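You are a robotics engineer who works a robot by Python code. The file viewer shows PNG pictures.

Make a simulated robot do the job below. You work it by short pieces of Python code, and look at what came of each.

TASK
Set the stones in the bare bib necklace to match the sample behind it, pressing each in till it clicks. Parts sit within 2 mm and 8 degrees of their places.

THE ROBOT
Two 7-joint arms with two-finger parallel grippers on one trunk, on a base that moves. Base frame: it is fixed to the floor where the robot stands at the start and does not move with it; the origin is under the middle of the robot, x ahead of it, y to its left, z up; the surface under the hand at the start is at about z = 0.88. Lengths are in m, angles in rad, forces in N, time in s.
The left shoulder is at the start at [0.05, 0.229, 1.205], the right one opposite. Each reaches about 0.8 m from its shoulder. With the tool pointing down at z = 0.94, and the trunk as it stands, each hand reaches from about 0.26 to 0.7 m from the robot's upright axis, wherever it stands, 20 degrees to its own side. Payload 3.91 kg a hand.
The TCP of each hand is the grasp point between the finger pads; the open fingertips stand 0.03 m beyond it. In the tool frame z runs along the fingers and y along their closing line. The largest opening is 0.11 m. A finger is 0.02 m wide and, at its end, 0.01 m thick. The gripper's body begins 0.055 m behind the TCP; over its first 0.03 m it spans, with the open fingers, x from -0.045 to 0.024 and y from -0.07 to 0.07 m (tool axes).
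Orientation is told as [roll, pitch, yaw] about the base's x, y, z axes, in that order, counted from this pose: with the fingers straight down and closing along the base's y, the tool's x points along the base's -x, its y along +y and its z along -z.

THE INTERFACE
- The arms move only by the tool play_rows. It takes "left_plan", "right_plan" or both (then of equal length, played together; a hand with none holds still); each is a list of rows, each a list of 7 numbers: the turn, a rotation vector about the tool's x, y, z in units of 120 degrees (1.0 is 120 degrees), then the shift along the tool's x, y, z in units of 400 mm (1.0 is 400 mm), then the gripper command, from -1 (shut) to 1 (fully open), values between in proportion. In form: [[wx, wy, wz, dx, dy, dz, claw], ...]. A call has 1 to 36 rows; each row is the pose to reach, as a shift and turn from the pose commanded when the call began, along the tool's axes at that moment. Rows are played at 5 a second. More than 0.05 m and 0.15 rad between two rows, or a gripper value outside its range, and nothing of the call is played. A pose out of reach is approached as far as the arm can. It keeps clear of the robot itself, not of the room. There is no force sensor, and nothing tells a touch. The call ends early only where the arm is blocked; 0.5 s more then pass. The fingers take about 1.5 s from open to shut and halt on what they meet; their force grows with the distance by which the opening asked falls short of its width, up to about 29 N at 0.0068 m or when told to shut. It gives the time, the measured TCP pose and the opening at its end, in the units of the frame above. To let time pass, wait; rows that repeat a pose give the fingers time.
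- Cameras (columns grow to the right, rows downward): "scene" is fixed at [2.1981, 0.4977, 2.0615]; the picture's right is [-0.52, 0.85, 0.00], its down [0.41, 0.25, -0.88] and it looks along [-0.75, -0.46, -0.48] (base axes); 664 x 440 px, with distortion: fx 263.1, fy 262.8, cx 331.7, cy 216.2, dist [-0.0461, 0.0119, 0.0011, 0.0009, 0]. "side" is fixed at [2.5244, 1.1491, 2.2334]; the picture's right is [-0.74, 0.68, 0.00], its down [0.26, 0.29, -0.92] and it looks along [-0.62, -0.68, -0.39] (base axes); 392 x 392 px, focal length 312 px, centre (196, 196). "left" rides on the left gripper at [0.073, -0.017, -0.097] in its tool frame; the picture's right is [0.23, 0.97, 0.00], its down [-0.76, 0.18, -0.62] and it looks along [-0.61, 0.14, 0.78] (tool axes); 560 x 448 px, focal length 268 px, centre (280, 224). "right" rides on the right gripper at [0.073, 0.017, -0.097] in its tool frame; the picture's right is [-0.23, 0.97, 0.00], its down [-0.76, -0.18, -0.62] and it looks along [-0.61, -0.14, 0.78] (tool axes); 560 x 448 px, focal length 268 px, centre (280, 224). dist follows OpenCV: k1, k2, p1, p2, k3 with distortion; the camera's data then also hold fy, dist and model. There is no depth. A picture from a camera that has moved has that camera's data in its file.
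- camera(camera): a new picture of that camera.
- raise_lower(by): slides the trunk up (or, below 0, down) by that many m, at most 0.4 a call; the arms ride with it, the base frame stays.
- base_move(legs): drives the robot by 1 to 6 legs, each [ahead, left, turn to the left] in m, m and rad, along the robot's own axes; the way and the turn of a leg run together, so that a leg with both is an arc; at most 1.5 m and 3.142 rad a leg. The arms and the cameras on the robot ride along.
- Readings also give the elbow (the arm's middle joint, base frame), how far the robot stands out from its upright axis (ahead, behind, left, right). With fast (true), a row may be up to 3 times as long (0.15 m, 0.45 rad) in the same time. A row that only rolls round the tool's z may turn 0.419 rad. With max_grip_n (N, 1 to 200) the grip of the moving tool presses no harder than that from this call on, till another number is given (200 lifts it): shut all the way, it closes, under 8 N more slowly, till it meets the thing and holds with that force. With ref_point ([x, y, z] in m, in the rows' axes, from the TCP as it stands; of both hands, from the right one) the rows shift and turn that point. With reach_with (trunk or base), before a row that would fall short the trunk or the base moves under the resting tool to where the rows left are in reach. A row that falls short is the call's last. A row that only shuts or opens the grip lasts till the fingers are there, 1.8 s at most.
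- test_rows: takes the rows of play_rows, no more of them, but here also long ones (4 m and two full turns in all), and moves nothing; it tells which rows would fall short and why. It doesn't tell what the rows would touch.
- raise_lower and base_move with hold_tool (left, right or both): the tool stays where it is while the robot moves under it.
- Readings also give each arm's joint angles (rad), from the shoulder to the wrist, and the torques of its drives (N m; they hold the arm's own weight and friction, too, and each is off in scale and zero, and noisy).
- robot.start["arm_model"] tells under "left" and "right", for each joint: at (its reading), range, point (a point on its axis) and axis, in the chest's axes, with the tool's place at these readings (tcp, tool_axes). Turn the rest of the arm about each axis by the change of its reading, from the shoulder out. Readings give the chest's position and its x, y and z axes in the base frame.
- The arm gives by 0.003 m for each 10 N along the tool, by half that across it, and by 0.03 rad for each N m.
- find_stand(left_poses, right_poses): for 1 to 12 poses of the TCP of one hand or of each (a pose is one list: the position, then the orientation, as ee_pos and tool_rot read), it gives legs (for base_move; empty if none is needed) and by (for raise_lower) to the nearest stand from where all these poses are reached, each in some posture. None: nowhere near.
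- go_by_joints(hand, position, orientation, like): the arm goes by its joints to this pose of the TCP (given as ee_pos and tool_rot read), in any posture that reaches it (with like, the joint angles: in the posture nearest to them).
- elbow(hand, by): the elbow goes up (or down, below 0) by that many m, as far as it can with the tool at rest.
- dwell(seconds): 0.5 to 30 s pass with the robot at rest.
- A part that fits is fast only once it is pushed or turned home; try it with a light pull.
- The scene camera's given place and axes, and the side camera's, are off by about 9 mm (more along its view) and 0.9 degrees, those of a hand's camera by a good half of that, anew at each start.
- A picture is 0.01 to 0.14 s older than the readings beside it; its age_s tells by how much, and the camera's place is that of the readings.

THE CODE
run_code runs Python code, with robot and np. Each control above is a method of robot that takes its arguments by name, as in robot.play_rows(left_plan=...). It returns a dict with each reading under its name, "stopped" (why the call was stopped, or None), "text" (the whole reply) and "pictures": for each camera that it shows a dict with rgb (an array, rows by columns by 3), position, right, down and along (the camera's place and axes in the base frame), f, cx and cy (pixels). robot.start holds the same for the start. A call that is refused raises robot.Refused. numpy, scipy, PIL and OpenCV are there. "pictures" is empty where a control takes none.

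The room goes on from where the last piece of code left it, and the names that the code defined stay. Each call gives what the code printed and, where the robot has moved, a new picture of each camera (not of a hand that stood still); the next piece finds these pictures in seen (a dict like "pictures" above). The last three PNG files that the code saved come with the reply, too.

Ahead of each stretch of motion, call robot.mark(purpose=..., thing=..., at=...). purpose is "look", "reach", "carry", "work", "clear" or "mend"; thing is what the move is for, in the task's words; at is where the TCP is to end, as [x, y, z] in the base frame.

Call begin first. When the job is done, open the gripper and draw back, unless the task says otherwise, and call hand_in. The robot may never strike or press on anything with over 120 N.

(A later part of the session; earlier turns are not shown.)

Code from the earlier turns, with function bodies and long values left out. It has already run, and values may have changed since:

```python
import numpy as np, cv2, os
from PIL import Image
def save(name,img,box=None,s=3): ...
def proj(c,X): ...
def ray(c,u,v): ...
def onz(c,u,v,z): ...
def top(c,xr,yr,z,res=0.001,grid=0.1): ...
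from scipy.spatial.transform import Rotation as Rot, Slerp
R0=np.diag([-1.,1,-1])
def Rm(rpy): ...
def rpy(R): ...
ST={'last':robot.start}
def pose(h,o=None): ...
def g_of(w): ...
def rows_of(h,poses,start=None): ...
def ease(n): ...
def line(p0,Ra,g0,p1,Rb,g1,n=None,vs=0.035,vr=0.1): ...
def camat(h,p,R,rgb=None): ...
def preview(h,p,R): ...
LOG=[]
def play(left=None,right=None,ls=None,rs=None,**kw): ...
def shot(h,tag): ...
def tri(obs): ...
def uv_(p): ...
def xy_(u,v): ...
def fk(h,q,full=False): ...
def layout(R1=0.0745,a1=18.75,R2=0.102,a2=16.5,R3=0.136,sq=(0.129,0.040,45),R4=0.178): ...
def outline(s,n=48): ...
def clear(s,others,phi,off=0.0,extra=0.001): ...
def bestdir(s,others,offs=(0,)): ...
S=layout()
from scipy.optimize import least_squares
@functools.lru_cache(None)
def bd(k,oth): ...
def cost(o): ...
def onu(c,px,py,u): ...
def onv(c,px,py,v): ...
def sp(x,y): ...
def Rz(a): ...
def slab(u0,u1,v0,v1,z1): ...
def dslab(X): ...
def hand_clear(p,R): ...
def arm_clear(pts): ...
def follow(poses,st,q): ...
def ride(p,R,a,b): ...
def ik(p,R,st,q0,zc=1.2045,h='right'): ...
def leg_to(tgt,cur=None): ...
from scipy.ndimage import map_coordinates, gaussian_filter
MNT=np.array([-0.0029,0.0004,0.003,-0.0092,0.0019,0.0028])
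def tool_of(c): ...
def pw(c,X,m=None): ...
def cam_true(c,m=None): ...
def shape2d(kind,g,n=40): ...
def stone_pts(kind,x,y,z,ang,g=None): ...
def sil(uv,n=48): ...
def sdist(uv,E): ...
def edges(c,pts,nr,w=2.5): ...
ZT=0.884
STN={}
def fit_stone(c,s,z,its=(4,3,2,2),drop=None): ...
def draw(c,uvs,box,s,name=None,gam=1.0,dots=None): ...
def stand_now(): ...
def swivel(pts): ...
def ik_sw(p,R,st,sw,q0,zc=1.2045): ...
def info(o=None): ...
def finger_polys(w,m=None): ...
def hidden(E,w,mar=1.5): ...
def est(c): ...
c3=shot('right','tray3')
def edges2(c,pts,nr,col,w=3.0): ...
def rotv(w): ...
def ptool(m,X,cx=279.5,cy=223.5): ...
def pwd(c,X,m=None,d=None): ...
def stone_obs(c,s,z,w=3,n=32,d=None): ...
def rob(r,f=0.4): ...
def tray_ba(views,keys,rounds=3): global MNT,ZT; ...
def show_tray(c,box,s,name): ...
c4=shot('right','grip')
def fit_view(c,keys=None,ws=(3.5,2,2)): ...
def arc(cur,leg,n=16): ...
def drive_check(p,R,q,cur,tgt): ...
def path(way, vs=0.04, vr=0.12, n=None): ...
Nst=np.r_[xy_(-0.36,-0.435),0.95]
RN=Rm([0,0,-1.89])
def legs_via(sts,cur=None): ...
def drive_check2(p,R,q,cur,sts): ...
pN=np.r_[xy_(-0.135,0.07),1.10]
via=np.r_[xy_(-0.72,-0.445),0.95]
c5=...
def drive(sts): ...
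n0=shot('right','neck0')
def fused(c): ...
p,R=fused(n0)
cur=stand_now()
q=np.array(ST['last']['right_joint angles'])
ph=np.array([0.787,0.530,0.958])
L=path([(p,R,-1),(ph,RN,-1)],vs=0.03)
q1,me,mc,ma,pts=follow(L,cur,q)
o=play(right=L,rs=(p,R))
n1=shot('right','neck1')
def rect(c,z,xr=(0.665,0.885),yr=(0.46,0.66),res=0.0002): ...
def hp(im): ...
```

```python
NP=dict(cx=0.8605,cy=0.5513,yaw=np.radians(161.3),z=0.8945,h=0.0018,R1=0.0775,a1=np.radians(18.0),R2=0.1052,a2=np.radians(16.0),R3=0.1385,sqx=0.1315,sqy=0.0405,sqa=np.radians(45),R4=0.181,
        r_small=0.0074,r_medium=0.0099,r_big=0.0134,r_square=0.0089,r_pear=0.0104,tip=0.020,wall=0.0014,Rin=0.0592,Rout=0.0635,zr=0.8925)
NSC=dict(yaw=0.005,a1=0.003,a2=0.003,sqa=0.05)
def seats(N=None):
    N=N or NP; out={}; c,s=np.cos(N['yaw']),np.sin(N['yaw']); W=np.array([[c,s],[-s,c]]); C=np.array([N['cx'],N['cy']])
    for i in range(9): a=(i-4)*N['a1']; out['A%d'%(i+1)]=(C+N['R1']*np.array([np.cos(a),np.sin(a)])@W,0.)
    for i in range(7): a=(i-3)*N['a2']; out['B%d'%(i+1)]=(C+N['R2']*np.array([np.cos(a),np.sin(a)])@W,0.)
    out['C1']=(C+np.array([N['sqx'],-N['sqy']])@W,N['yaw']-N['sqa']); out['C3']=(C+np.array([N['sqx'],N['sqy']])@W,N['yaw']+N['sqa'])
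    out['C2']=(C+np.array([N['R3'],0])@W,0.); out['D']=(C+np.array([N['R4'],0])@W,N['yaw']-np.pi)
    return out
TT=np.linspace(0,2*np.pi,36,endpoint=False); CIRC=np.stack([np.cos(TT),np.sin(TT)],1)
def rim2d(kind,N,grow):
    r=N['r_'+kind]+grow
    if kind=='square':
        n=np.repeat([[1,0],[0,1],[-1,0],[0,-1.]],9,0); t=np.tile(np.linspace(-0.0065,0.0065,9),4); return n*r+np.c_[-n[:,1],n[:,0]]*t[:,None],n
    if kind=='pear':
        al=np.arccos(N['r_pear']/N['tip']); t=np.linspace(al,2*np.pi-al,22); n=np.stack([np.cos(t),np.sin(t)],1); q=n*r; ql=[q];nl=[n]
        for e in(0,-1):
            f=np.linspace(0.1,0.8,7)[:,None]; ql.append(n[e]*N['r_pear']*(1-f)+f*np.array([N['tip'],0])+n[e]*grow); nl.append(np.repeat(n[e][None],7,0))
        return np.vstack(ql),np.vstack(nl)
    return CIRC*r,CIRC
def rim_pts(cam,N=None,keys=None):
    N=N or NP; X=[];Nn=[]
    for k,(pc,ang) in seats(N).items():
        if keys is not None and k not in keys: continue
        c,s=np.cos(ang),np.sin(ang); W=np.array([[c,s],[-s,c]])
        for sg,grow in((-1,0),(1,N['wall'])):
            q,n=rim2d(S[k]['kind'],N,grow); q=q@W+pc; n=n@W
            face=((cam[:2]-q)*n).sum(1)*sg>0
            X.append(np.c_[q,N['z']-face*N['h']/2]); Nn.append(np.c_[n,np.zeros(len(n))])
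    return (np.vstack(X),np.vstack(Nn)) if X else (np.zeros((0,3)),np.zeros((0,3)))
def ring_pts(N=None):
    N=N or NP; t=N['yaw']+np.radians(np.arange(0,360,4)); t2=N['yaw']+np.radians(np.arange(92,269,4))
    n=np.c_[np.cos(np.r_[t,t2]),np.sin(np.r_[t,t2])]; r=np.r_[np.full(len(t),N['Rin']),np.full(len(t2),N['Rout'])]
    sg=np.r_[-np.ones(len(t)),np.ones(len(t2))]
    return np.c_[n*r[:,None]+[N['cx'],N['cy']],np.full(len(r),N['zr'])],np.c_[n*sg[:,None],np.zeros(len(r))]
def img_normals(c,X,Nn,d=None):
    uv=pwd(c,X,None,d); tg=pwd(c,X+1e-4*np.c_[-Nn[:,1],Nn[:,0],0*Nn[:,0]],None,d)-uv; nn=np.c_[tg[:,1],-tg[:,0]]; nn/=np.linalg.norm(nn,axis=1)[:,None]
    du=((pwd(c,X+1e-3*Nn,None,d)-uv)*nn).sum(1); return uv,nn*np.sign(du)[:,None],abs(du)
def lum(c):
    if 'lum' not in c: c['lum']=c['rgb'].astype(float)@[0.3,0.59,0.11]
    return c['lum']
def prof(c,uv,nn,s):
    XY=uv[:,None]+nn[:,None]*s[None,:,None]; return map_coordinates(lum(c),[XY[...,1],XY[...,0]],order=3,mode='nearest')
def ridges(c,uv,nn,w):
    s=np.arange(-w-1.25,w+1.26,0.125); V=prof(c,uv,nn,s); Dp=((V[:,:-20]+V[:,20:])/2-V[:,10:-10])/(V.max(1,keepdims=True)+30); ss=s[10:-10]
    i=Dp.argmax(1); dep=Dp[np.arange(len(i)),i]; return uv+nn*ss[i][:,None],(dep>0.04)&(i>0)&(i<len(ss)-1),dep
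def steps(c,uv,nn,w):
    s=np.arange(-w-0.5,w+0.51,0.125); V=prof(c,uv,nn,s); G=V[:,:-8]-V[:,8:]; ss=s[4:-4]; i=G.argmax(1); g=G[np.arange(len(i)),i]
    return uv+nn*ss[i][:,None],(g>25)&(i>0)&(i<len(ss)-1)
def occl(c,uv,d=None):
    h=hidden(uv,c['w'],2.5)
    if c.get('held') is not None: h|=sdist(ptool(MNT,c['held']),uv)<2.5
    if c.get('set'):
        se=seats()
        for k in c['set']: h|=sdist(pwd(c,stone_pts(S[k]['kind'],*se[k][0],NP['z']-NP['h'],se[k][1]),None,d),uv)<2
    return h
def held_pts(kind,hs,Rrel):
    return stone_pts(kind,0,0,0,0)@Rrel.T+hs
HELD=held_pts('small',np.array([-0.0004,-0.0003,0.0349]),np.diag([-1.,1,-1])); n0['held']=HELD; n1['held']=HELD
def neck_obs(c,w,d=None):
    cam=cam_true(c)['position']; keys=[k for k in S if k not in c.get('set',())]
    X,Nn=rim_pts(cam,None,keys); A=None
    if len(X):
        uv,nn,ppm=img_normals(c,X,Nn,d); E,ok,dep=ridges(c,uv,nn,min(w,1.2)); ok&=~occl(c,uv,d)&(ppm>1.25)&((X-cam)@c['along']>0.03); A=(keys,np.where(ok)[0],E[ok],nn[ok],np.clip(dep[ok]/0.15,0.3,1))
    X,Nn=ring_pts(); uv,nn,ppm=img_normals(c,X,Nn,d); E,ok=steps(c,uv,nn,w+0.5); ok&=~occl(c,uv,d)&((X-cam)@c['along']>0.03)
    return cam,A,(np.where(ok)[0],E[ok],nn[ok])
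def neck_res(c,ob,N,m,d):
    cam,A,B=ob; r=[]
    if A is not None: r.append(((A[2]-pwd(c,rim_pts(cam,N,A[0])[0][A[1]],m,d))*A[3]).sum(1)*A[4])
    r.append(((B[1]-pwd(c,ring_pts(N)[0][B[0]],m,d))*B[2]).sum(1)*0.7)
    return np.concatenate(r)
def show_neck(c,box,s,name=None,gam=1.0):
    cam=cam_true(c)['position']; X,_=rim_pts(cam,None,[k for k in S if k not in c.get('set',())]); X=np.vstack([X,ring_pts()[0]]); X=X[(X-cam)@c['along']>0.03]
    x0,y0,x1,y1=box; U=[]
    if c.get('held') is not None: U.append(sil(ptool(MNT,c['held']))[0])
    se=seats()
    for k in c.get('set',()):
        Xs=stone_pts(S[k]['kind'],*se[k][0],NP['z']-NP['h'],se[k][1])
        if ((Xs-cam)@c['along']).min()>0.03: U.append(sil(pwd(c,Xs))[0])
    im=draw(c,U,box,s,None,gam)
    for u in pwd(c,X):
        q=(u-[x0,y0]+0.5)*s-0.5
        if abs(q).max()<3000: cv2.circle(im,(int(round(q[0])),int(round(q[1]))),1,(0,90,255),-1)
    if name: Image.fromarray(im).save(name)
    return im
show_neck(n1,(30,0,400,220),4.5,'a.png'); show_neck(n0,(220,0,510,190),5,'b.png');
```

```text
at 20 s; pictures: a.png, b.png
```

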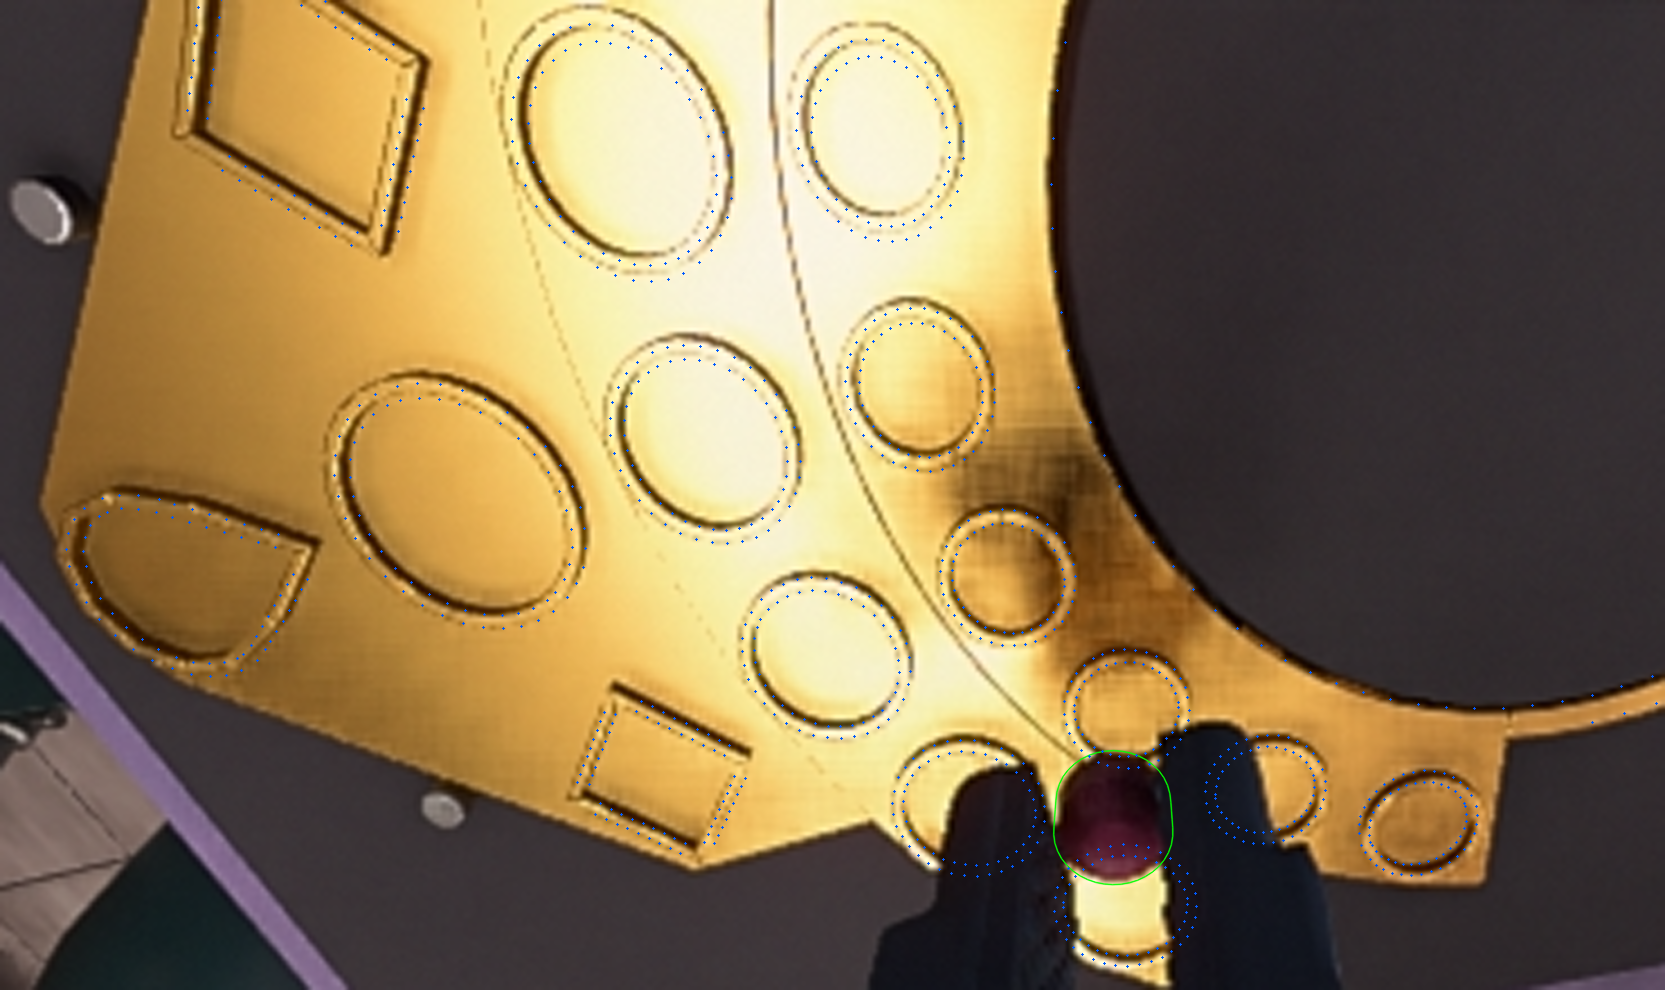

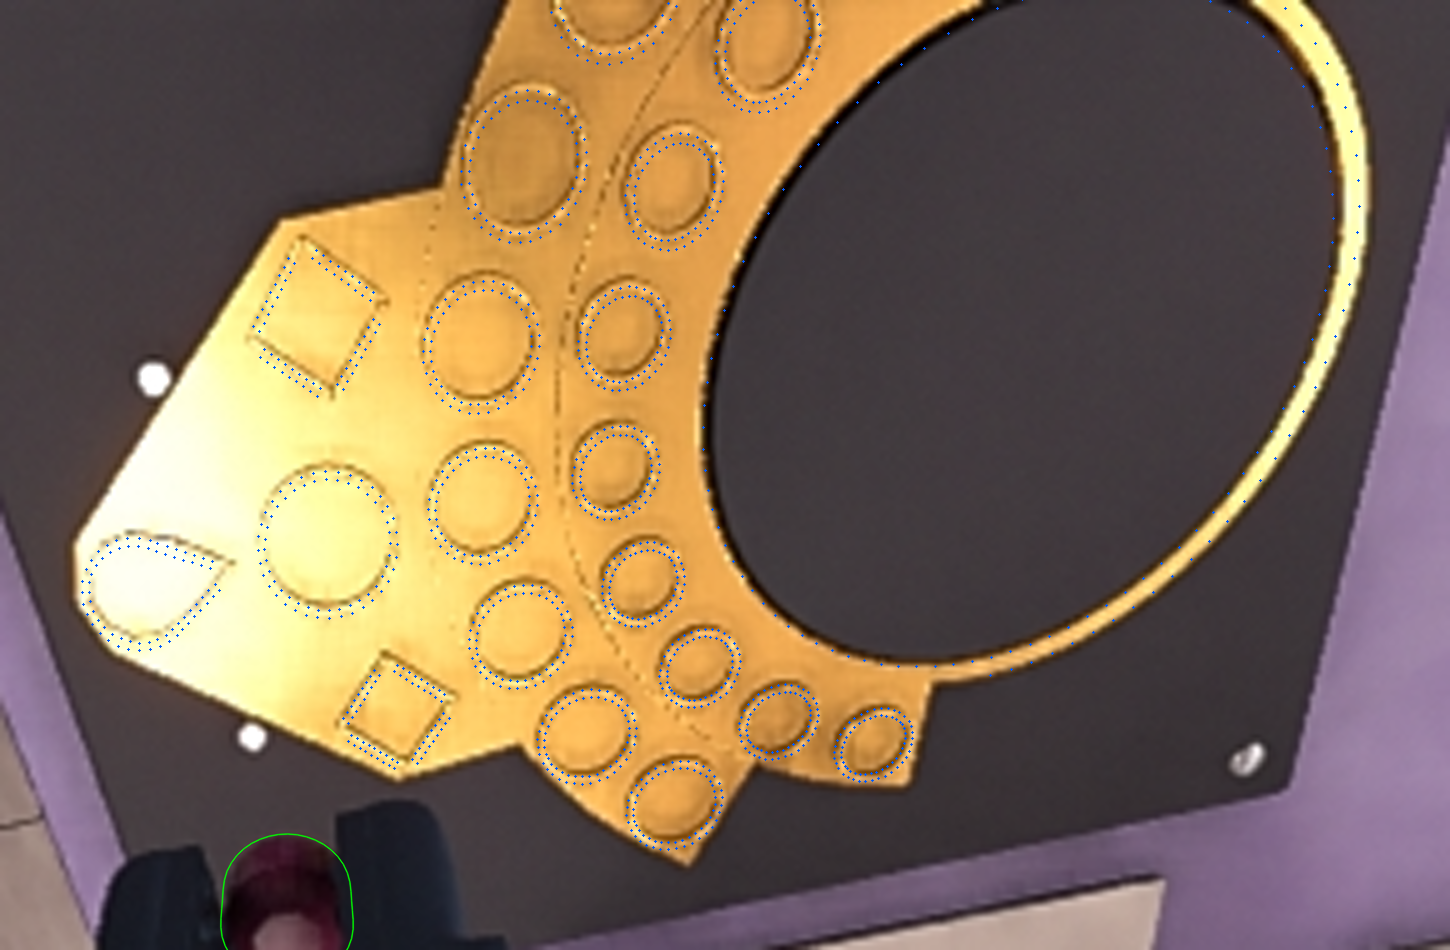

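```python
def dark(c,s1=0.6,s2=2.0):
    L=lum(c); return (gaussian_filter(L,s2)-gaussian_filter(L,s1))/(gaussian_filter(L,s2)+30)
def seat_search(c,k,rng=0.002,st=0.0001):
    cam=cam_true(c)['position']; X,_=rim_pts(cam,None,[k]); ok=~occl(c,pwd(c,X))
    if ok.sum()<30: return None
    X=X[ok]; g=np.arange(-rng,rng+1e-9,st); G=np.stack(np.meshgrid(g,g,[0],indexing='ij'),-1).reshape(-1,3)
    uv=pwd(c,X[None]+G[:,None]); Dk=dark(c); sc=map_coordinates(np.clip(Dk,-0.1,0.15),[uv[...,1],uv[...,0]],order=1).mean(1); i=sc.argmax()
    return G[i,:2],sc[i],ok.sum()
se=seats(); F={}
for k in S:
    r=seat_search(n1,k); r0=None
    if r is not None: F[k]=se[k][0]+r[0]; print(k,(r[0]*1000).round(1),round(r[1],3),r[2])
ks=['cx','cy','yaw','R1','a1','R2','a2','R3','sqx','sqy','R4']
def f(a):
    N=dict(NP); N.update({k:NP[k]+a[i]*NSC.get(k,0.001) for i,k in enumerate(ks)}); s_=seats(N)
    return np.r_[np.concatenate([(s_[k][0]-F[k])*1e4 for k in F]),a/2]
r=least_squares(f,np.zeros(len(ks)),loss='soft_l1'); NP.update({k:NP[k]+r.x[i]*NSC.get(k,0.001) for i,k in enumerate(ks)}); print(r.fun[:2*len(F)].reshape(-1,2).round(1).tolist()); print({k:round(float(v),4) for k,v in NP.items()})
NP.update(Rw=0.0595,Rout=0.064,zw=0.8925,ow=0.0,Rin=0.0592)
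def ring_pts(N=None):
    N=N or NP; t=N['yaw']+np.radians(np.arange(-78,79,3)); t2=N['yaw']+np.radians(np.arange(92,269,4)); C=np.array([N['cx'],N['cy']]); Cw=C+N['ow']*np.array([np.cos(N['yaw']),np.sin(N['yaw'])])
    n1_=np.c_[np.cos(t),np.sin(t)]; n2=np.c_[np.cos(t2),np.sin(t2)]
    X=np.vstack([np.c_[C+n1_*N['Rin'],np.full(len(t),N['zr'])],np.c_[Cw+n2*N['Rw'],np.full(len(t2),N['zw'])],np.c_[Cw+n2*N['Rout'],np.full(len(t2),N['zw'])]])
    n=np.vstack([-n1_,-n2,n2]); return X,np.c_[n,np.zeros(len(n))]
def neck_ba(views,ws=(1.5,1.2,1.0),fixm=True,pri=2.0):
    global MNT
    ks=list(NP); Dv=np.array([c.get('d',np.zeros(6)) for c in views]); M0=MNT.copy()
    for w in ws:
        OB=[neck_obs(c,w,Dv[i]) for i,c in enumerate(views)]
        def un(a):
            N={k:NP[k]+a[i]*NSC.get(k,0.001) for i,k in enumerate(ks)}; n=len(ks); return N,a[n:n+6*len(views)].reshape(-1,6)*1e-3,MNT+a[-6:]*1e-3
        def f(a):
            N,dv,m=un(a); r=np.concatenate([neck_res(c,OB[i],N,m,dv[i]) for i,c in enumerate(views)])
            return np.r_[rob(r/0.6),(dv/[5e-4,5e-4,5e-4,1e-3,1e-3,1e-3]).ravel(),a[:len(ks)]/pri,(m-M0)/np.array([2.5e-4]*3+[1.3e-3]*3)*(100 if fixm else 1),(N['zr']-(N['z']-N['h']))/3e-4,(N['zw']-N['zr'])/1e-3]
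        a0=np.r_[np.zeros(len(ks)),Dv.ravel()*1e3,np.zeros(6)]; r=least_squares(f,a0,max_nfev=6); N,Dv,MNT=un(r.x); NP.update(N)
        sd=np.sqrt(np.diag(np.linalg.pinv(r.jac.T@r.jac))); print([(0 if o[1] is None else len(o[1][1]),len(o[2][0])) for o in OB],round(r.cost,1),'sd z',sd[ks.index('z')].round(2))
    for c,d in zip(views,Dv): c['d']=d; print((d*1e3).round(2))
    print({k:round(float(v),5) for k,v in NP.items()},MNT.round(4))
neck_ba([n0,n1],(2.5,1.5,1.2,1.0))
show_neck(n1,(30,0,400,220),4.5,'a.png'); show_neck(n0,(220,0,510,190),5,'b.png');
```

```text
A4 [0.3 1.2] 0.051 72
A5 [0.  0.6] 0.046 72
A6 [2.  0.6] 0.036 72
A7 [ 0.  -0.2] 0.042 44
A9 [-0.9  0.8] 0.02 72
B3 [0.4 1.1] 0.055 72
B4 [0.2 0.6] 0.046 72
B5 [0.  0.2] 0.039 72
B6 [0.1 0. ] 0.043 30
C1 [0. 1.] 0.093 58
C2 [-0.1  0.8] 0.049 72
C3 [0.9 0.9] 0.033 72
D [ 2.  -0.8] 0.03 72
[[-1.2, -6.4], [3.2, 0.5], [-17.2, 2.0], [0.4, 11.1], [0.7, -1.9], [-0.8, -0.5], [-0.5, 0.9], [0.9, 1.0], [0.5, -0.9], [0.6, -4.6], [-0.1, -0.3], [-7.0, -0.5], [0.3, 8.3]]
{'cx': 0.8619, 'cy': 0.5516, 'yaw': 2.8156, 'z': 0.8945, 'h': 0.0018, 'R1': 0.0786, 'a1': 0.3079, 'R2': 0.1065, 'a2': 0.2796, 'R3': 0.14, 'sqx': 0.1328, 'sqy': 0.0403, 'sqa': 0.7854, 'R4': 0.1803, 'r_small': 0.0074, 'r_medium': 0.0099, 'r_big': 0.0134, 'r_square': 0.0089, 'r_pear': 0.0104, 'tip': 0.02, 'wall': 0.0014, 'Rin': 0.0592, 'Rout': 0.0635, 'zr': 0.8925}
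[(68, 123), (626, 75)] 63.1 sd z 0.74
[(83, 120), (739, 82)] 60.1 sd z 0.73
[(94, 120), (782, 82)] 44.6 sd z 0.72
[(93, 120), (780, 82)] 44.6 sd z 0.72
[ 0.23 -0.26  0.35 -0.38 -0.4  -0.46]
[-0.23  0.25 -0.4  -0.16  0.25  0.47]
{'cx': 0.86116, 'cy': 0.55238, 'yaw': 2.81507, 'z': 0.89705, 'h': 0.00231, 'R1': 0.07789, 'a1': 0.31412, 'R2': 0.10487, 'a2': 0.27933, 'R3': 0.1378, 'sqx': 0.1309, 'sqy': 0.04014, 'sqa': 0.78553, 'R4': 0.1778, 'r_small': 0.0073, 'r_medium': 0.0098, 'r_big': 0.01327, 'r_square': 0.00864, 'r_pear': 0.00968, 'tip': 0.01819, 'wall': 0.00158, 'Rin': 0.05983, 'Rout': 0.06383, 'zr': 0.89475, 'Rw': 0.05986, 'zw': 0.89456, 'ow': 1e-05} [-0.003  -0.0004  0.0028 -0.0077  0.0061  0.0052]
at 20 s; pictures: a.png, b.png
```

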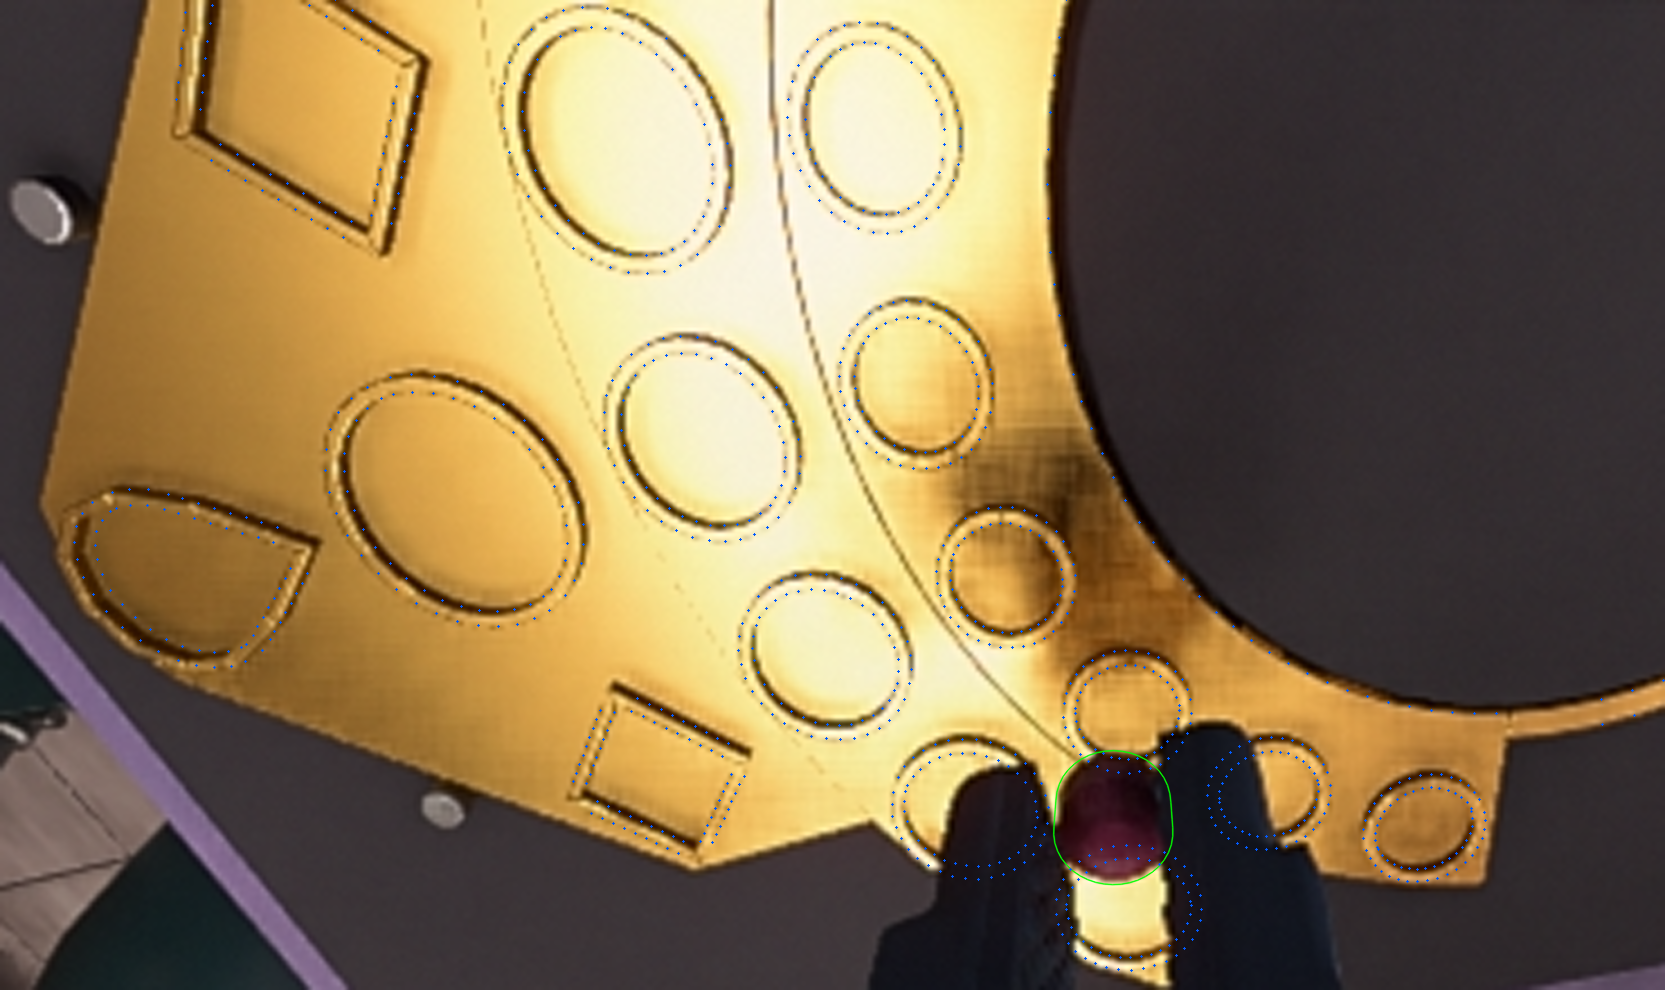

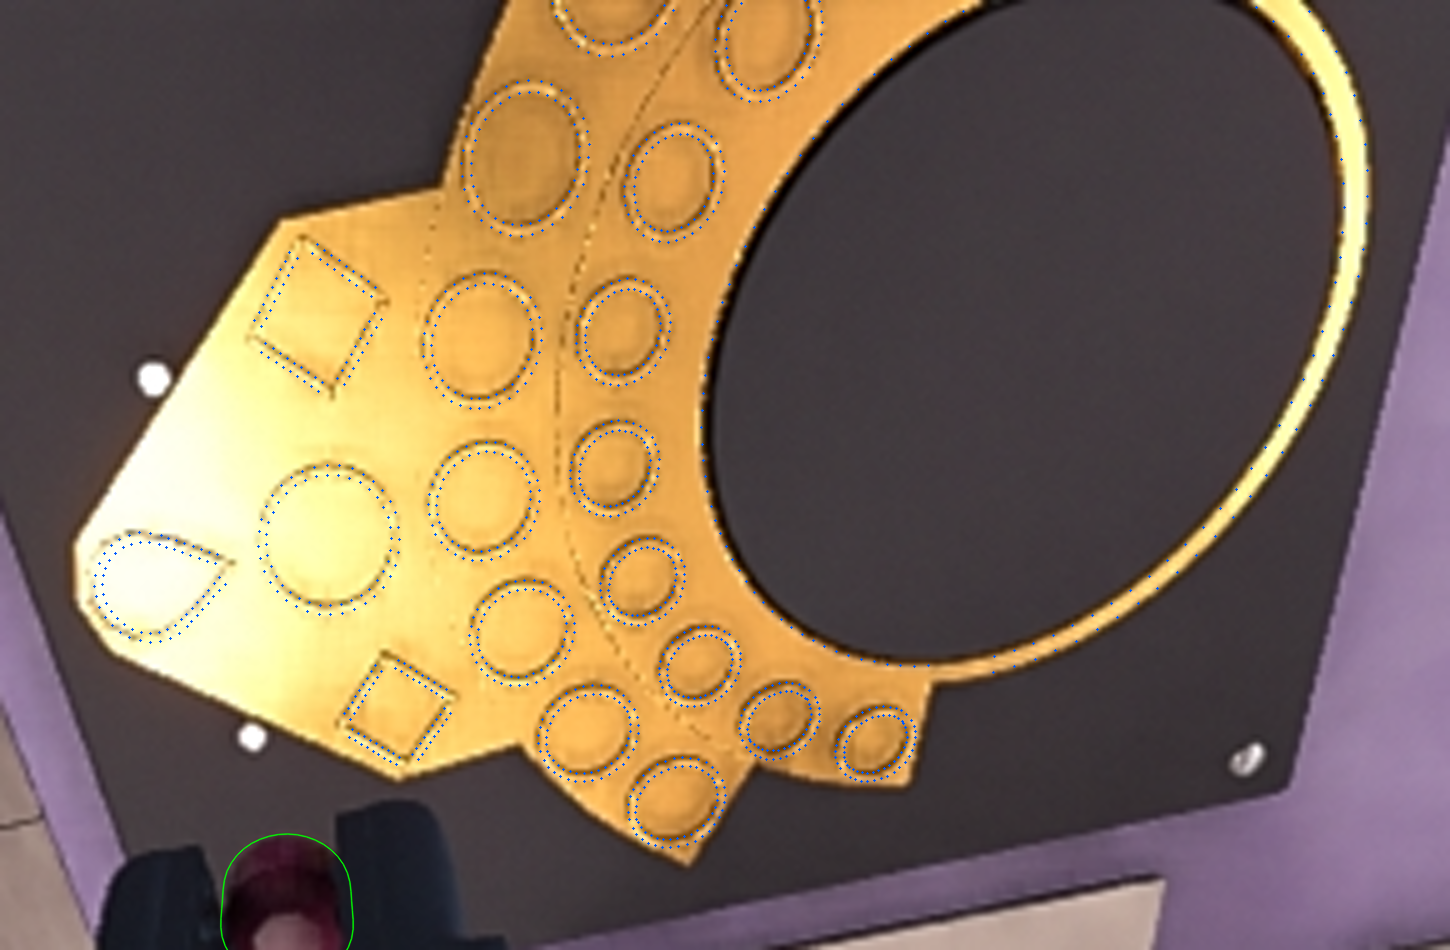

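```python
FIX=dict(R1=0.078,a1=np.radians(18),R2=0.105,a2=np.radians(16),R3=0.138,sqx=0.131,sqy=0.040,sqa=np.radians(45),ow=0.0)
NP.update(FIX)
for k in FIX: NSC[k]=1e-7
neck_ba([n0,n1],(1.2,1.0))
def fit_view(c,keys=None,ws=(3.5,2,2),sig=(.5,.5,.5,1,1,1)):
    d=c.get('d',np.zeros(6))
    for w in ws:
        OB=[];used=[]
        for k,s_ in STN.items():
            if k in c.get('gone',()) or s_['kind']=='pear' or (keys is not None and k not in keys): continue
            ob=stone_obs(c,s_,ZT,w,d=d)
            if ob is not None: OB.append((stone_pts(s_['kind'],s_['x'],s_['y'],ZT,s_['ang'])[ob[2]],ob[0],ob[1])); used.append(k)
        if not OB: c['d']=d; return [],0
        X,E,N=[np.vstack([b[i] for b in OB]) for i in range(3)]
        r=least_squares(lambda a:np.r_[rob(((E-pwd(c,X,None,a*1e-3))*N).sum(1)/0.8),a/sig],d*1e3); d=r.x*1e-3
    c['d']=d; return used,round(float(np.sqrt(np.mean(r.fun**2))*0.8),2),np.sqrt(np.diag(np.linalg.inv(r.jac.T@r.jac)))[:3].round(2)
s=STN['kS2']
for keys in(None,['tS2','kM2','rM','pM2','wS3']):
  for c in(c3,c4):
    print(fit_view(c,keys)); p,R=est(c); print('  ',p.round(5),rpy(R).round(4),'stone in tool',(R.T@(np.r_[s['x'],s['y'],ZT]-p)*1000).round(2))
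def fit_held(c,kind,col,hs,Rrel,w=2.5,verbose=False):
    hs=np.array(hs,float); X0=stone_pts(kind,0,0,0,0)@Rrel.T
    for it in range(3):
        uv=ptool(MNT,X0+hs); pts,nr=sil(uv,64); ok=~hidden(pts+2*nr,c['w'],0.5)&~hidden(pts,c['w'],0.5)
        E,k=edges2(c,pts[ok],nr[ok],col,w); E=E[k]; nr=nr[ok][k]; X=X0[(nr@uv.T).argmax(1)]
        r=least_squares(lambda a:np.r_[rob(((E-ptool(MNT,X+hs+np.r_[a*1e-3,0]))*nr).sum(1)/0.8),(hs[1]*1e3+a[1])/1.0],np.zeros(2)); hs[:2]+=r.x*1e-3
    return hs,len(E),round(float(np.sqrt(np.mean(r.fun**2))*0.8),2)
c5['w']=0.0126
for c in(c4,c5,n0,n1):
    h_,n_,e_=fit_held(c,'small','pink',[-0.0004,-0.0003,0.0345],R0); print((h_*1000).round(2),n_,e_)
```

```text
[(95, 120), (785, 82)] 49.8 sd z 0.4
[(93, 120), (777, 82)] 43.1 sd z 0.4
[ 0.22 -0.22  0.43 -0.39 -0.45 -0.43]
[-0.22  0.22 -0.42 -0.31  0.15  0.45]
{'cx': 0.86126, 'cy': 0.55229, 'yaw': 2.81507, 'z': 0.89696, 'h': 0.00251, 'R1': 0.078, 'a1': 0.31416, 'R2': 0.105, 'a2': 0.27925, 'R3': 0.138, 'sqx': 0.131, 'sqy': 0.04, 'sqa': 0.7854, 'R4': 0.17798, 'r_small': 0.00732, 'r_medium': 0.00981, 'r_big': 0.0133, 'r_square': 0.00857, 'r_pear': 0.00967, 'tip': 0.01819, 'wall': 0.00157, 'Rin': 0.05992, 'Rout': 0.06388, 'zr': 0.89451, 'Rw': 0.05991, 'zw': 0.89434, 'ow': 0.0} [-0.003  -0.0004  0.0028 -0.0077  0.0061  0.0052]
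(['pM2', 'wS3', 'rM', 'kM2', 'kS2', 'tS2'], 0.29, array([0.06, 0.08, 0.13]))
   [ 0.68963 -0.23694  0.91889] [-4.0000e-04  4.0000e-04 -1.2931e+00] stone in tool [-0.1   1.34 34.55]
(['pM2', 'wS3', 'rM', 'kM1', 'kM2', 'tS2'], 0.32, array([0.07, 0.08, 0.13]))
   [ 0.69138 -0.23602  0.91952] [-6.0000e-04  1.6000e-03 -1.2935e+00] stone in tool [-0.55 -0.59 35.17]
(['pM2', 'wS3', 'rM', 'kM2', 'tS2'], 0.31, array([0.07, 0.08, 0.14]))
   [ 0.68961 -0.23693  0.91889] [-4.0000e-04  4.0000e-04 -1.2932e+00] stone in tool [-0.12  1.35 34.54]
(['pM2', 'wS3', 'rM', 'kM2', 'tS2'], 0.34, array([0.07, 0.08, 0.14]))
   [ 0.69138 -0.23602  0.91949] [-6.0000e-04  1.7000e-03 -1.2935e+00] stone in tool [-0.55 -0.59 35.14]
[-0.26 -0.24 34.5 ] 26 0.1
[-0.2  -0.13 34.5 ] 26 0.12
[-0.44  0.14 34.5 ] 18 0.54
[ 1.30e-01 -3.00e-02  3.45e+01] 27 0.48
at 20 s; pictures: none, as the robot has not moved
```

```python
def neck_view(c,d0=None,verbose=True):
    d=np.zeros(6) if d0 is None else np.array(d0)
    # coarse: ring edges + photometric rim search
    cam=cam_true(c)['position']; X,_=rim_pts(cam,None,[k for k in S if k not in c.get('set',())])
    if len(X):
        X=X[~occl(c,pwd(c,X,None,d),d)&((X-cam)@c['along']>0.03)]
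    if len(X)>60:
        Dk=np.clip(dark(c),-0.1,0.15); g=np.arange(-0.002,0.00201,0.0002); best=(-9,None)
        for dz in(-0.0016,-0.0008,0,0.0008,0.0016):
            G=np.stack(np.meshgrid(g,g,[dz],indexing='ij'),-1).reshape(-1,3); uv=pwd(c,X[None,::2]-G[:,None],None,d)
            sc=map_coordinates(Dk,[uv[...,1],uv[...,0]],order=1).mean(1); i=sc.argmax()
            if sc[i]>best[0]: best=(sc[i],G[i])
        d[:3]+=best[1]
    for w in(1.5,1.2,1.0):
        ob=neck_obs(c,w,d)
        r=least_squares(lambda a:np.r_[rob(neck_res(c,ob,NP,MNT,a*1e-3)/0.6),a/[1,1,1,1.5,1.5,1.5]],d*1e3); d=r.x*1e-3
    c['d']=d; sd=np.sqrt(np.diag(np.linalg.inv(r.jac.T@r.jac)))
    if verbose: print('view fit n',0 if ob[1] is None else len(ob[1][1]),len(ob[2][0]),'rms %.2f'%(np.sqrt(np.mean(r.fun**2))*0.6),'d',(d*1e3).round(2),'sd',sd[:3].round(2))
    return est(c)
def seat_xyz(k): return np.r_[seats()[k][0],NP['z']-NP['h']]
HS=np.array([-0.00055,-0.0002,0.03515]); HELD=held_pts('small',HS,R0); n1['held']=HELD
p,R=est(n1); tgt=seat_xyz('A7')+[0,0,0.0045]-RN@HS; print(p,tgt)
o=play(right=line(p,R,-1,tgt,RN,-1,n=4),rs=(p,R)); info()
n2=shot('right','neck2'); n2['w']=o['right_grip_width']; n2['held']=HELD
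p,R=neck_view(n2); print(p.round(5),rpy(R).round(4),'stone - seat mm',((p+R@HS-seat_xyz('A7'))*1000).round(2))
show_neck(n2,(140,40,420,230),5.5,'a.png');
```

```text
[0.78609132 0.53154851 0.95836983] [0.78714429 0.52956104 0.93410223]
t 21.6 tcp [0.7876, 0.5297, 0.9346] rot [-0.003, -0.001, -1.887] w 0.0126 q [-0.265, 1.997, -0.389, 1.819, -1.239, 0.853, -0.22] elb [0.6549, 0.3433, 1.3144] sw 47 st [0.18  0.563 0.941] zc 1.2049
view fit n 717 77 rms 0.20 d [-0.19 -0.04  0.56 -1.19 -1.13  0.59] sd [0.05 0.05 0.06]
[0.78754 0.52857 0.93432] [ 1.1000e-03 -1.6000e-03 -1.8856e+00] stone - seat mm [ 0.42 -1.06  4.72]
at 22 s; pictures: scene, right, side, a.png
```

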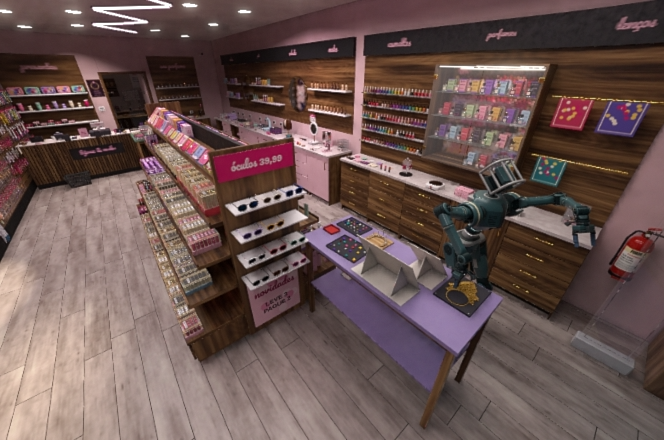

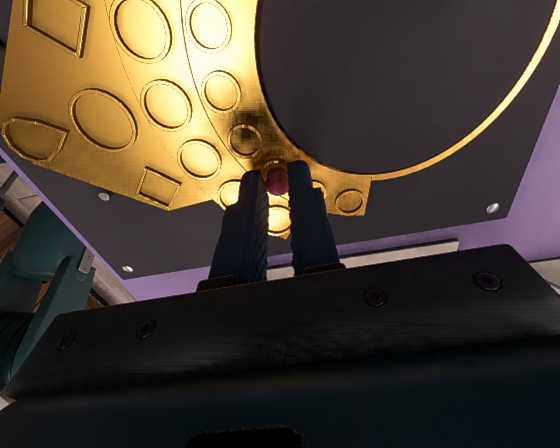

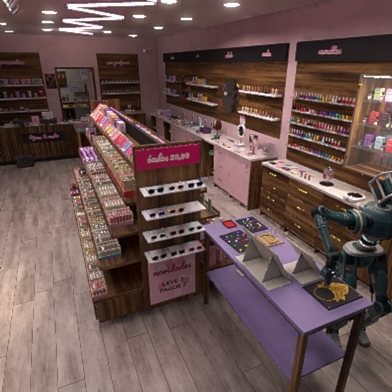

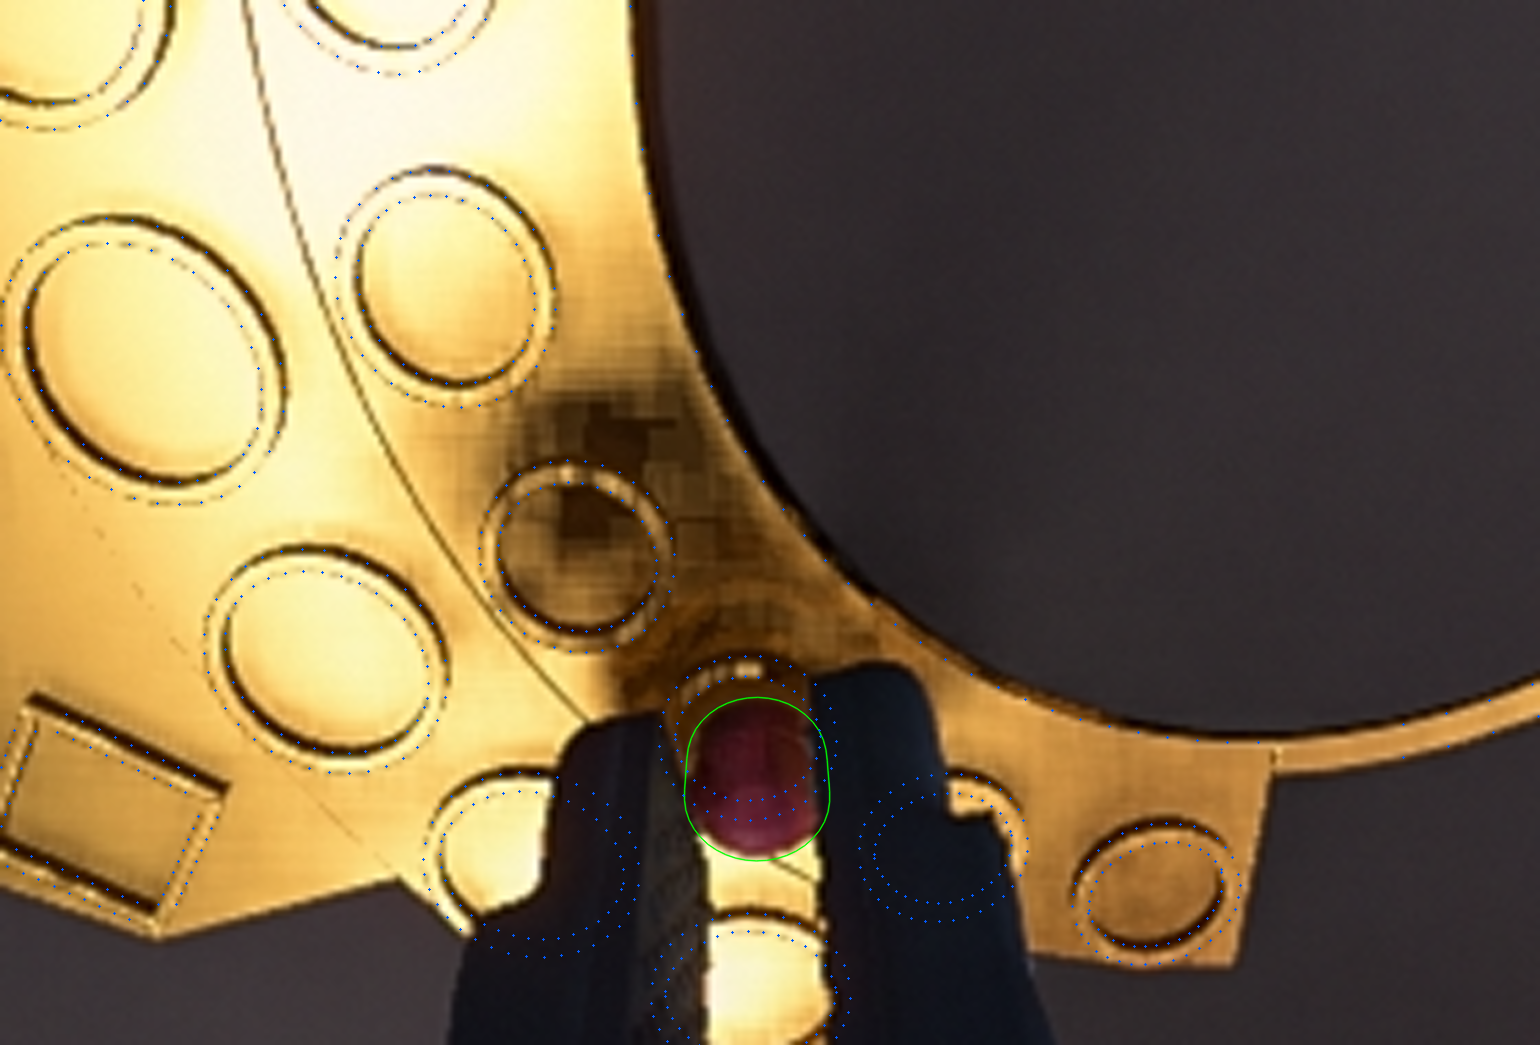

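```python
MV=[]
def nudge(c,k,dz,HS,n=2,g=-1.0,Rt=None,off=(0,0),tag='',**kw):
    p,R=est(c); Rt=R if Rt is None else Rt
    tgt=seat_xyz(k)+[off[0],off[1],dz]-Rt@HS; q0=np.array(ST['last']['right_joint angles'])
    o=play(right=line(p,R,g,tgt,Rt,g,n=n),rs=(p,R),**kw)
    cn=shot('right',k+tag); cn['w']=o['right_grip_width']; cn['held']=c.get('held'); cn['set']=list(c.get('set',()))
    p2,R2=neck_view(cn); q1=np.array(o['right_joint angles'])
    MV.append(dict(k=k,p0=p,R0=R,tgt=tgt,Rt=Rt,p1=p2,R1=R2,q0=q0,q1=q1,st=stand_now(),tq=o['right_joint torques']))
    print('t',o['t'],'w',o['right_grip_width'],'cmd',((tgt-p)*1e3).round(2),'got',((p2-p)*1e3).round(2),'drot',(Rot.from_matrix(R2@R.T).as_rotvec()*1e3).round(1),'| stone-seat',((p2+R2@HS-seat_xyz(k))*1000).round(2),'tq',o['right_joint torques'])
    return cn
print(ST['last']['right_joint torques'])
n3=nudge(n2,'A7',0.0030,HS)
show_neck(n3,(200,110,360,240),8,'a.png',0.7);
```

```text
[6.09, 9.33, 5.94, -2.23, -0.15, -0.05, 0.0]
view fit n 704 75 rms 0.22 d [-1.37 -0.01 -0.04 -2.78 -1.75 -0.58] sd [0.05 0.05 0.06]
t 22.3 w 0.0127 cmd [-0.42  1.06 -1.72] got [-0.54  1.87 -1.72] drot [ 0.9 -2.4  1.4] | stone-seat [-0.04  0.84  3.  ] tq [6.14, 8.95, 6.05, -2.0, -0.07, -0.09, -0.01]
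at 22 s; pictures: scene, side, a.png
```

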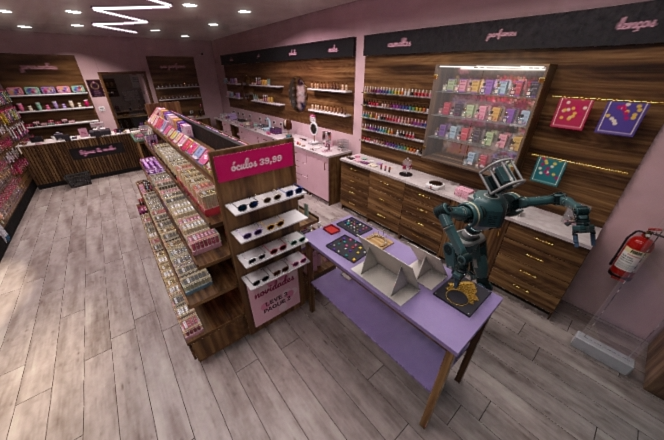

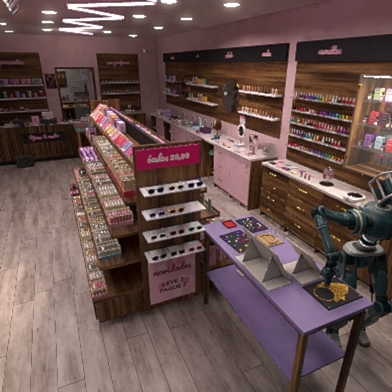

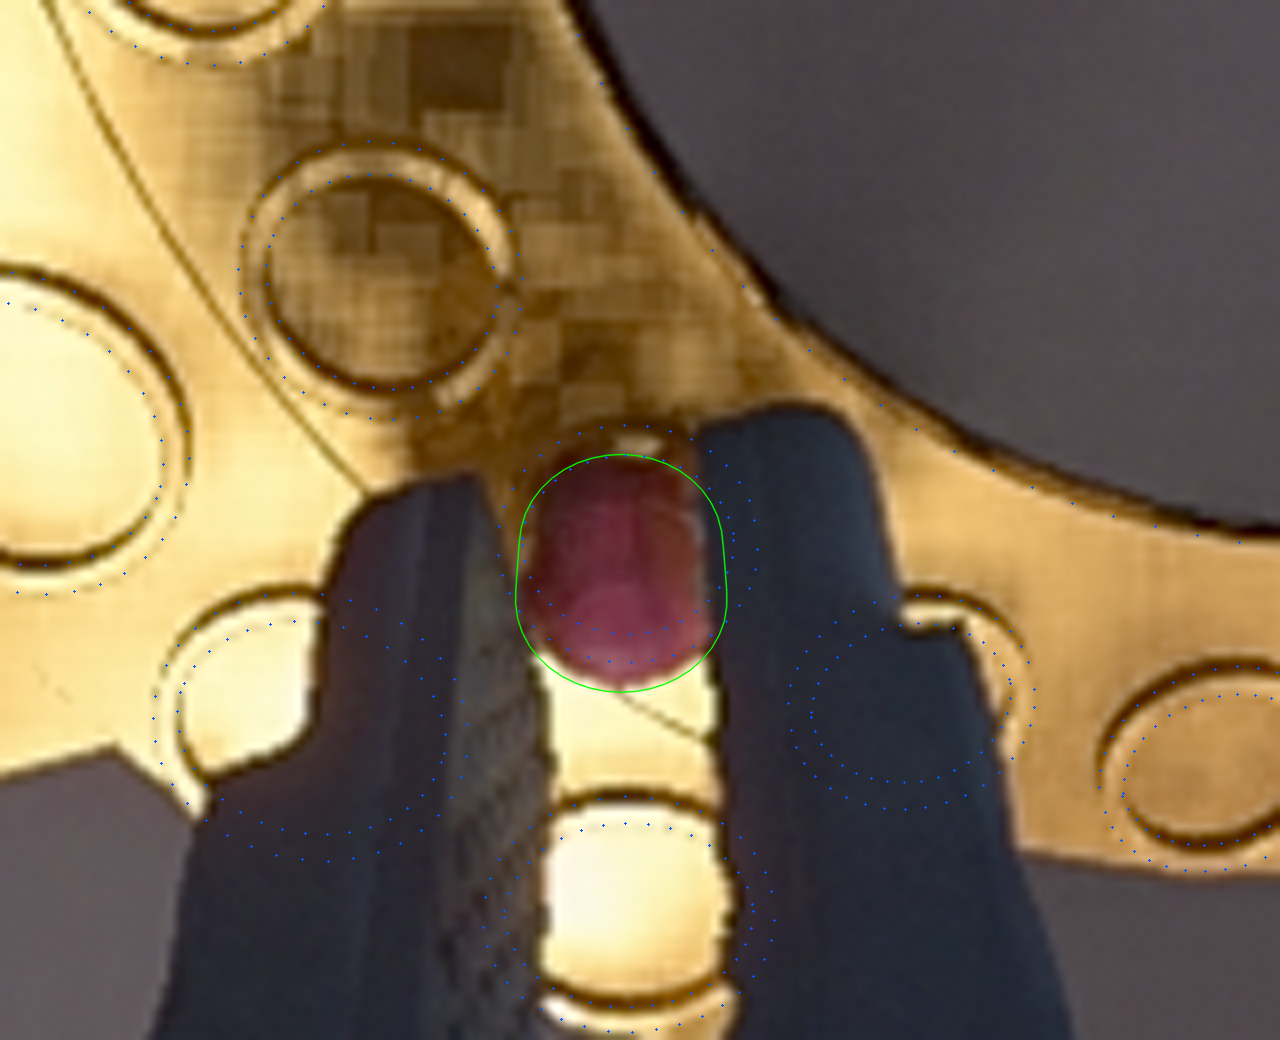

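```python
for i in range(2):
    cn=shot('right','again'); cn['w']=n3['w']; cn['held']=HELD; p2,R2=neck_view(cn); print(cn['position'],((p2+R2@HS-seat_xyz('A7'))*1000).round(2),cn['age_s'])
for o in LOG[-4:]: print(o['t'],o['right_ee_pos'],o['right_tool_rot'],o['right_joint angles'],o['chest position'],o['chest axes'][2],o['robot x, y, heading'],o['left_ee_pos'])
for c in(n1,n2,n3): print(est(c)[0].round(5),rpy(est(c)[1]).round(4),tool_of(c)[0].round(4),rpy(tool_of(c)[1]).round(4))
```

```text
view fit n 705 74 rms 0.22 d [-1.37 -0.01 -0.05 -2.8  -1.76 -0.59] sd [0.05 0.05 0.06]
[0.8269 0.5945 1.0298] [-0.04  0.84  2.99] 0.051
view fit n 706 74 rms 0.22 d [-1.37 -0.01 -0.04 -2.81 -1.77 -0.58] sd [0.05 0.05 0.06]
[0.8269 0.5945 1.0298] [-0.04  0.84  2.99] 0.051
18.6 [0.729, 0.611, 1.0976] [0.002, 0.003, -1.903] [-0.098, 2.302, -0.129, 1.962, -0.93, 1.124, -0.066] [0.1799, 0.563, 1.2049] [0.0002, 0.0004, 1.0] [0.18, 0.5628, 0.94] [0.2734, 1.1494, 1.1598]
20.5 [0.7862, 0.5332, 0.9581] [0.001, -0.001, -1.896] [-0.201, 2.044, -0.414, 1.841, -1.19, 0.887, -0.225] [0.1798, 0.5631, 1.2049] [-0.0001, 0.0, 1.0] [0.1802, 0.5632, 0.94] [0.2733, 1.1495, 1.16]
21.6 [0.7876, 0.5297, 0.9346] [-0.003, -0.001, -1.887] [-0.265, 1.997, -0.389, 1.819, -1.239, 0.853, -0.22] [0.1799, 0.563, 1.2049] [0.0, 0.0, 1.0] [0.1802, 0.5632, 0.94] [0.2735, 1.1494, 1.16]
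22.3 [0.7883, 0.5301, 0.9319] [-0.001, -0.001, -1.887] [-0.276, 1.995, -0.38, 1.82, -1.246, 0.852, -0.211] [0.1799, 0.563, 1.2049] [0.0, 0.0, 1.0] [0.1802, 0.5632, 0.94] [0.2735, 1.1494, 1.16]
[0.78609 0.53155 0.95837] [ 1.4000e-03 -5.0000e-04 -1.8938e+00] [0.7863 0.5313 0.9588] [ 1.4000e-03 -2.0000e-04 -1.8942e+00]
[0.78754 0.52857 0.93432] [ 1.1000e-03 -1.6000e-03 -1.8856e+00] [0.7877 0.5286 0.9338] [-4.0000e-04 -8.0000e-04 -1.8862e+00]
[0.787   0.53044 0.9326 ] [ 3.1000e-03 -1.0000e-04 -1.8843e+00] [0.7884 0.5305 0.9326] [ 6.0000e-04  2.1000e-03 -1.8837e+00]
at 22 s; pictures: none, as the robot has not moved
```

```python
n4=nudge(n3,'A7',0.0000,HS,n=3,off=(0,0.0002))
show_neck(n4,(200,110,360,240),8,'a.png',0.7);
```

```text
view fit n 703 75 rms 0.21 d [ 0.25  0.43 -0.7  -1.73 -1.23  2.25] sd [0.05 0.05 0.06]
t 23.2 w 0.0127 cmd [ 0.04 -0.64 -3.  ] got [ 0.24 -0.5  -1.6 ] drot [ 1.4 -0.1  2.3] | stone-seat [0.2  0.39 1.4 ] tq [4.67, 7.92, 4.02, -0.71, 0.05, 0.17, -0.01]
at 23 s; pictures: scene, side, a.png
```

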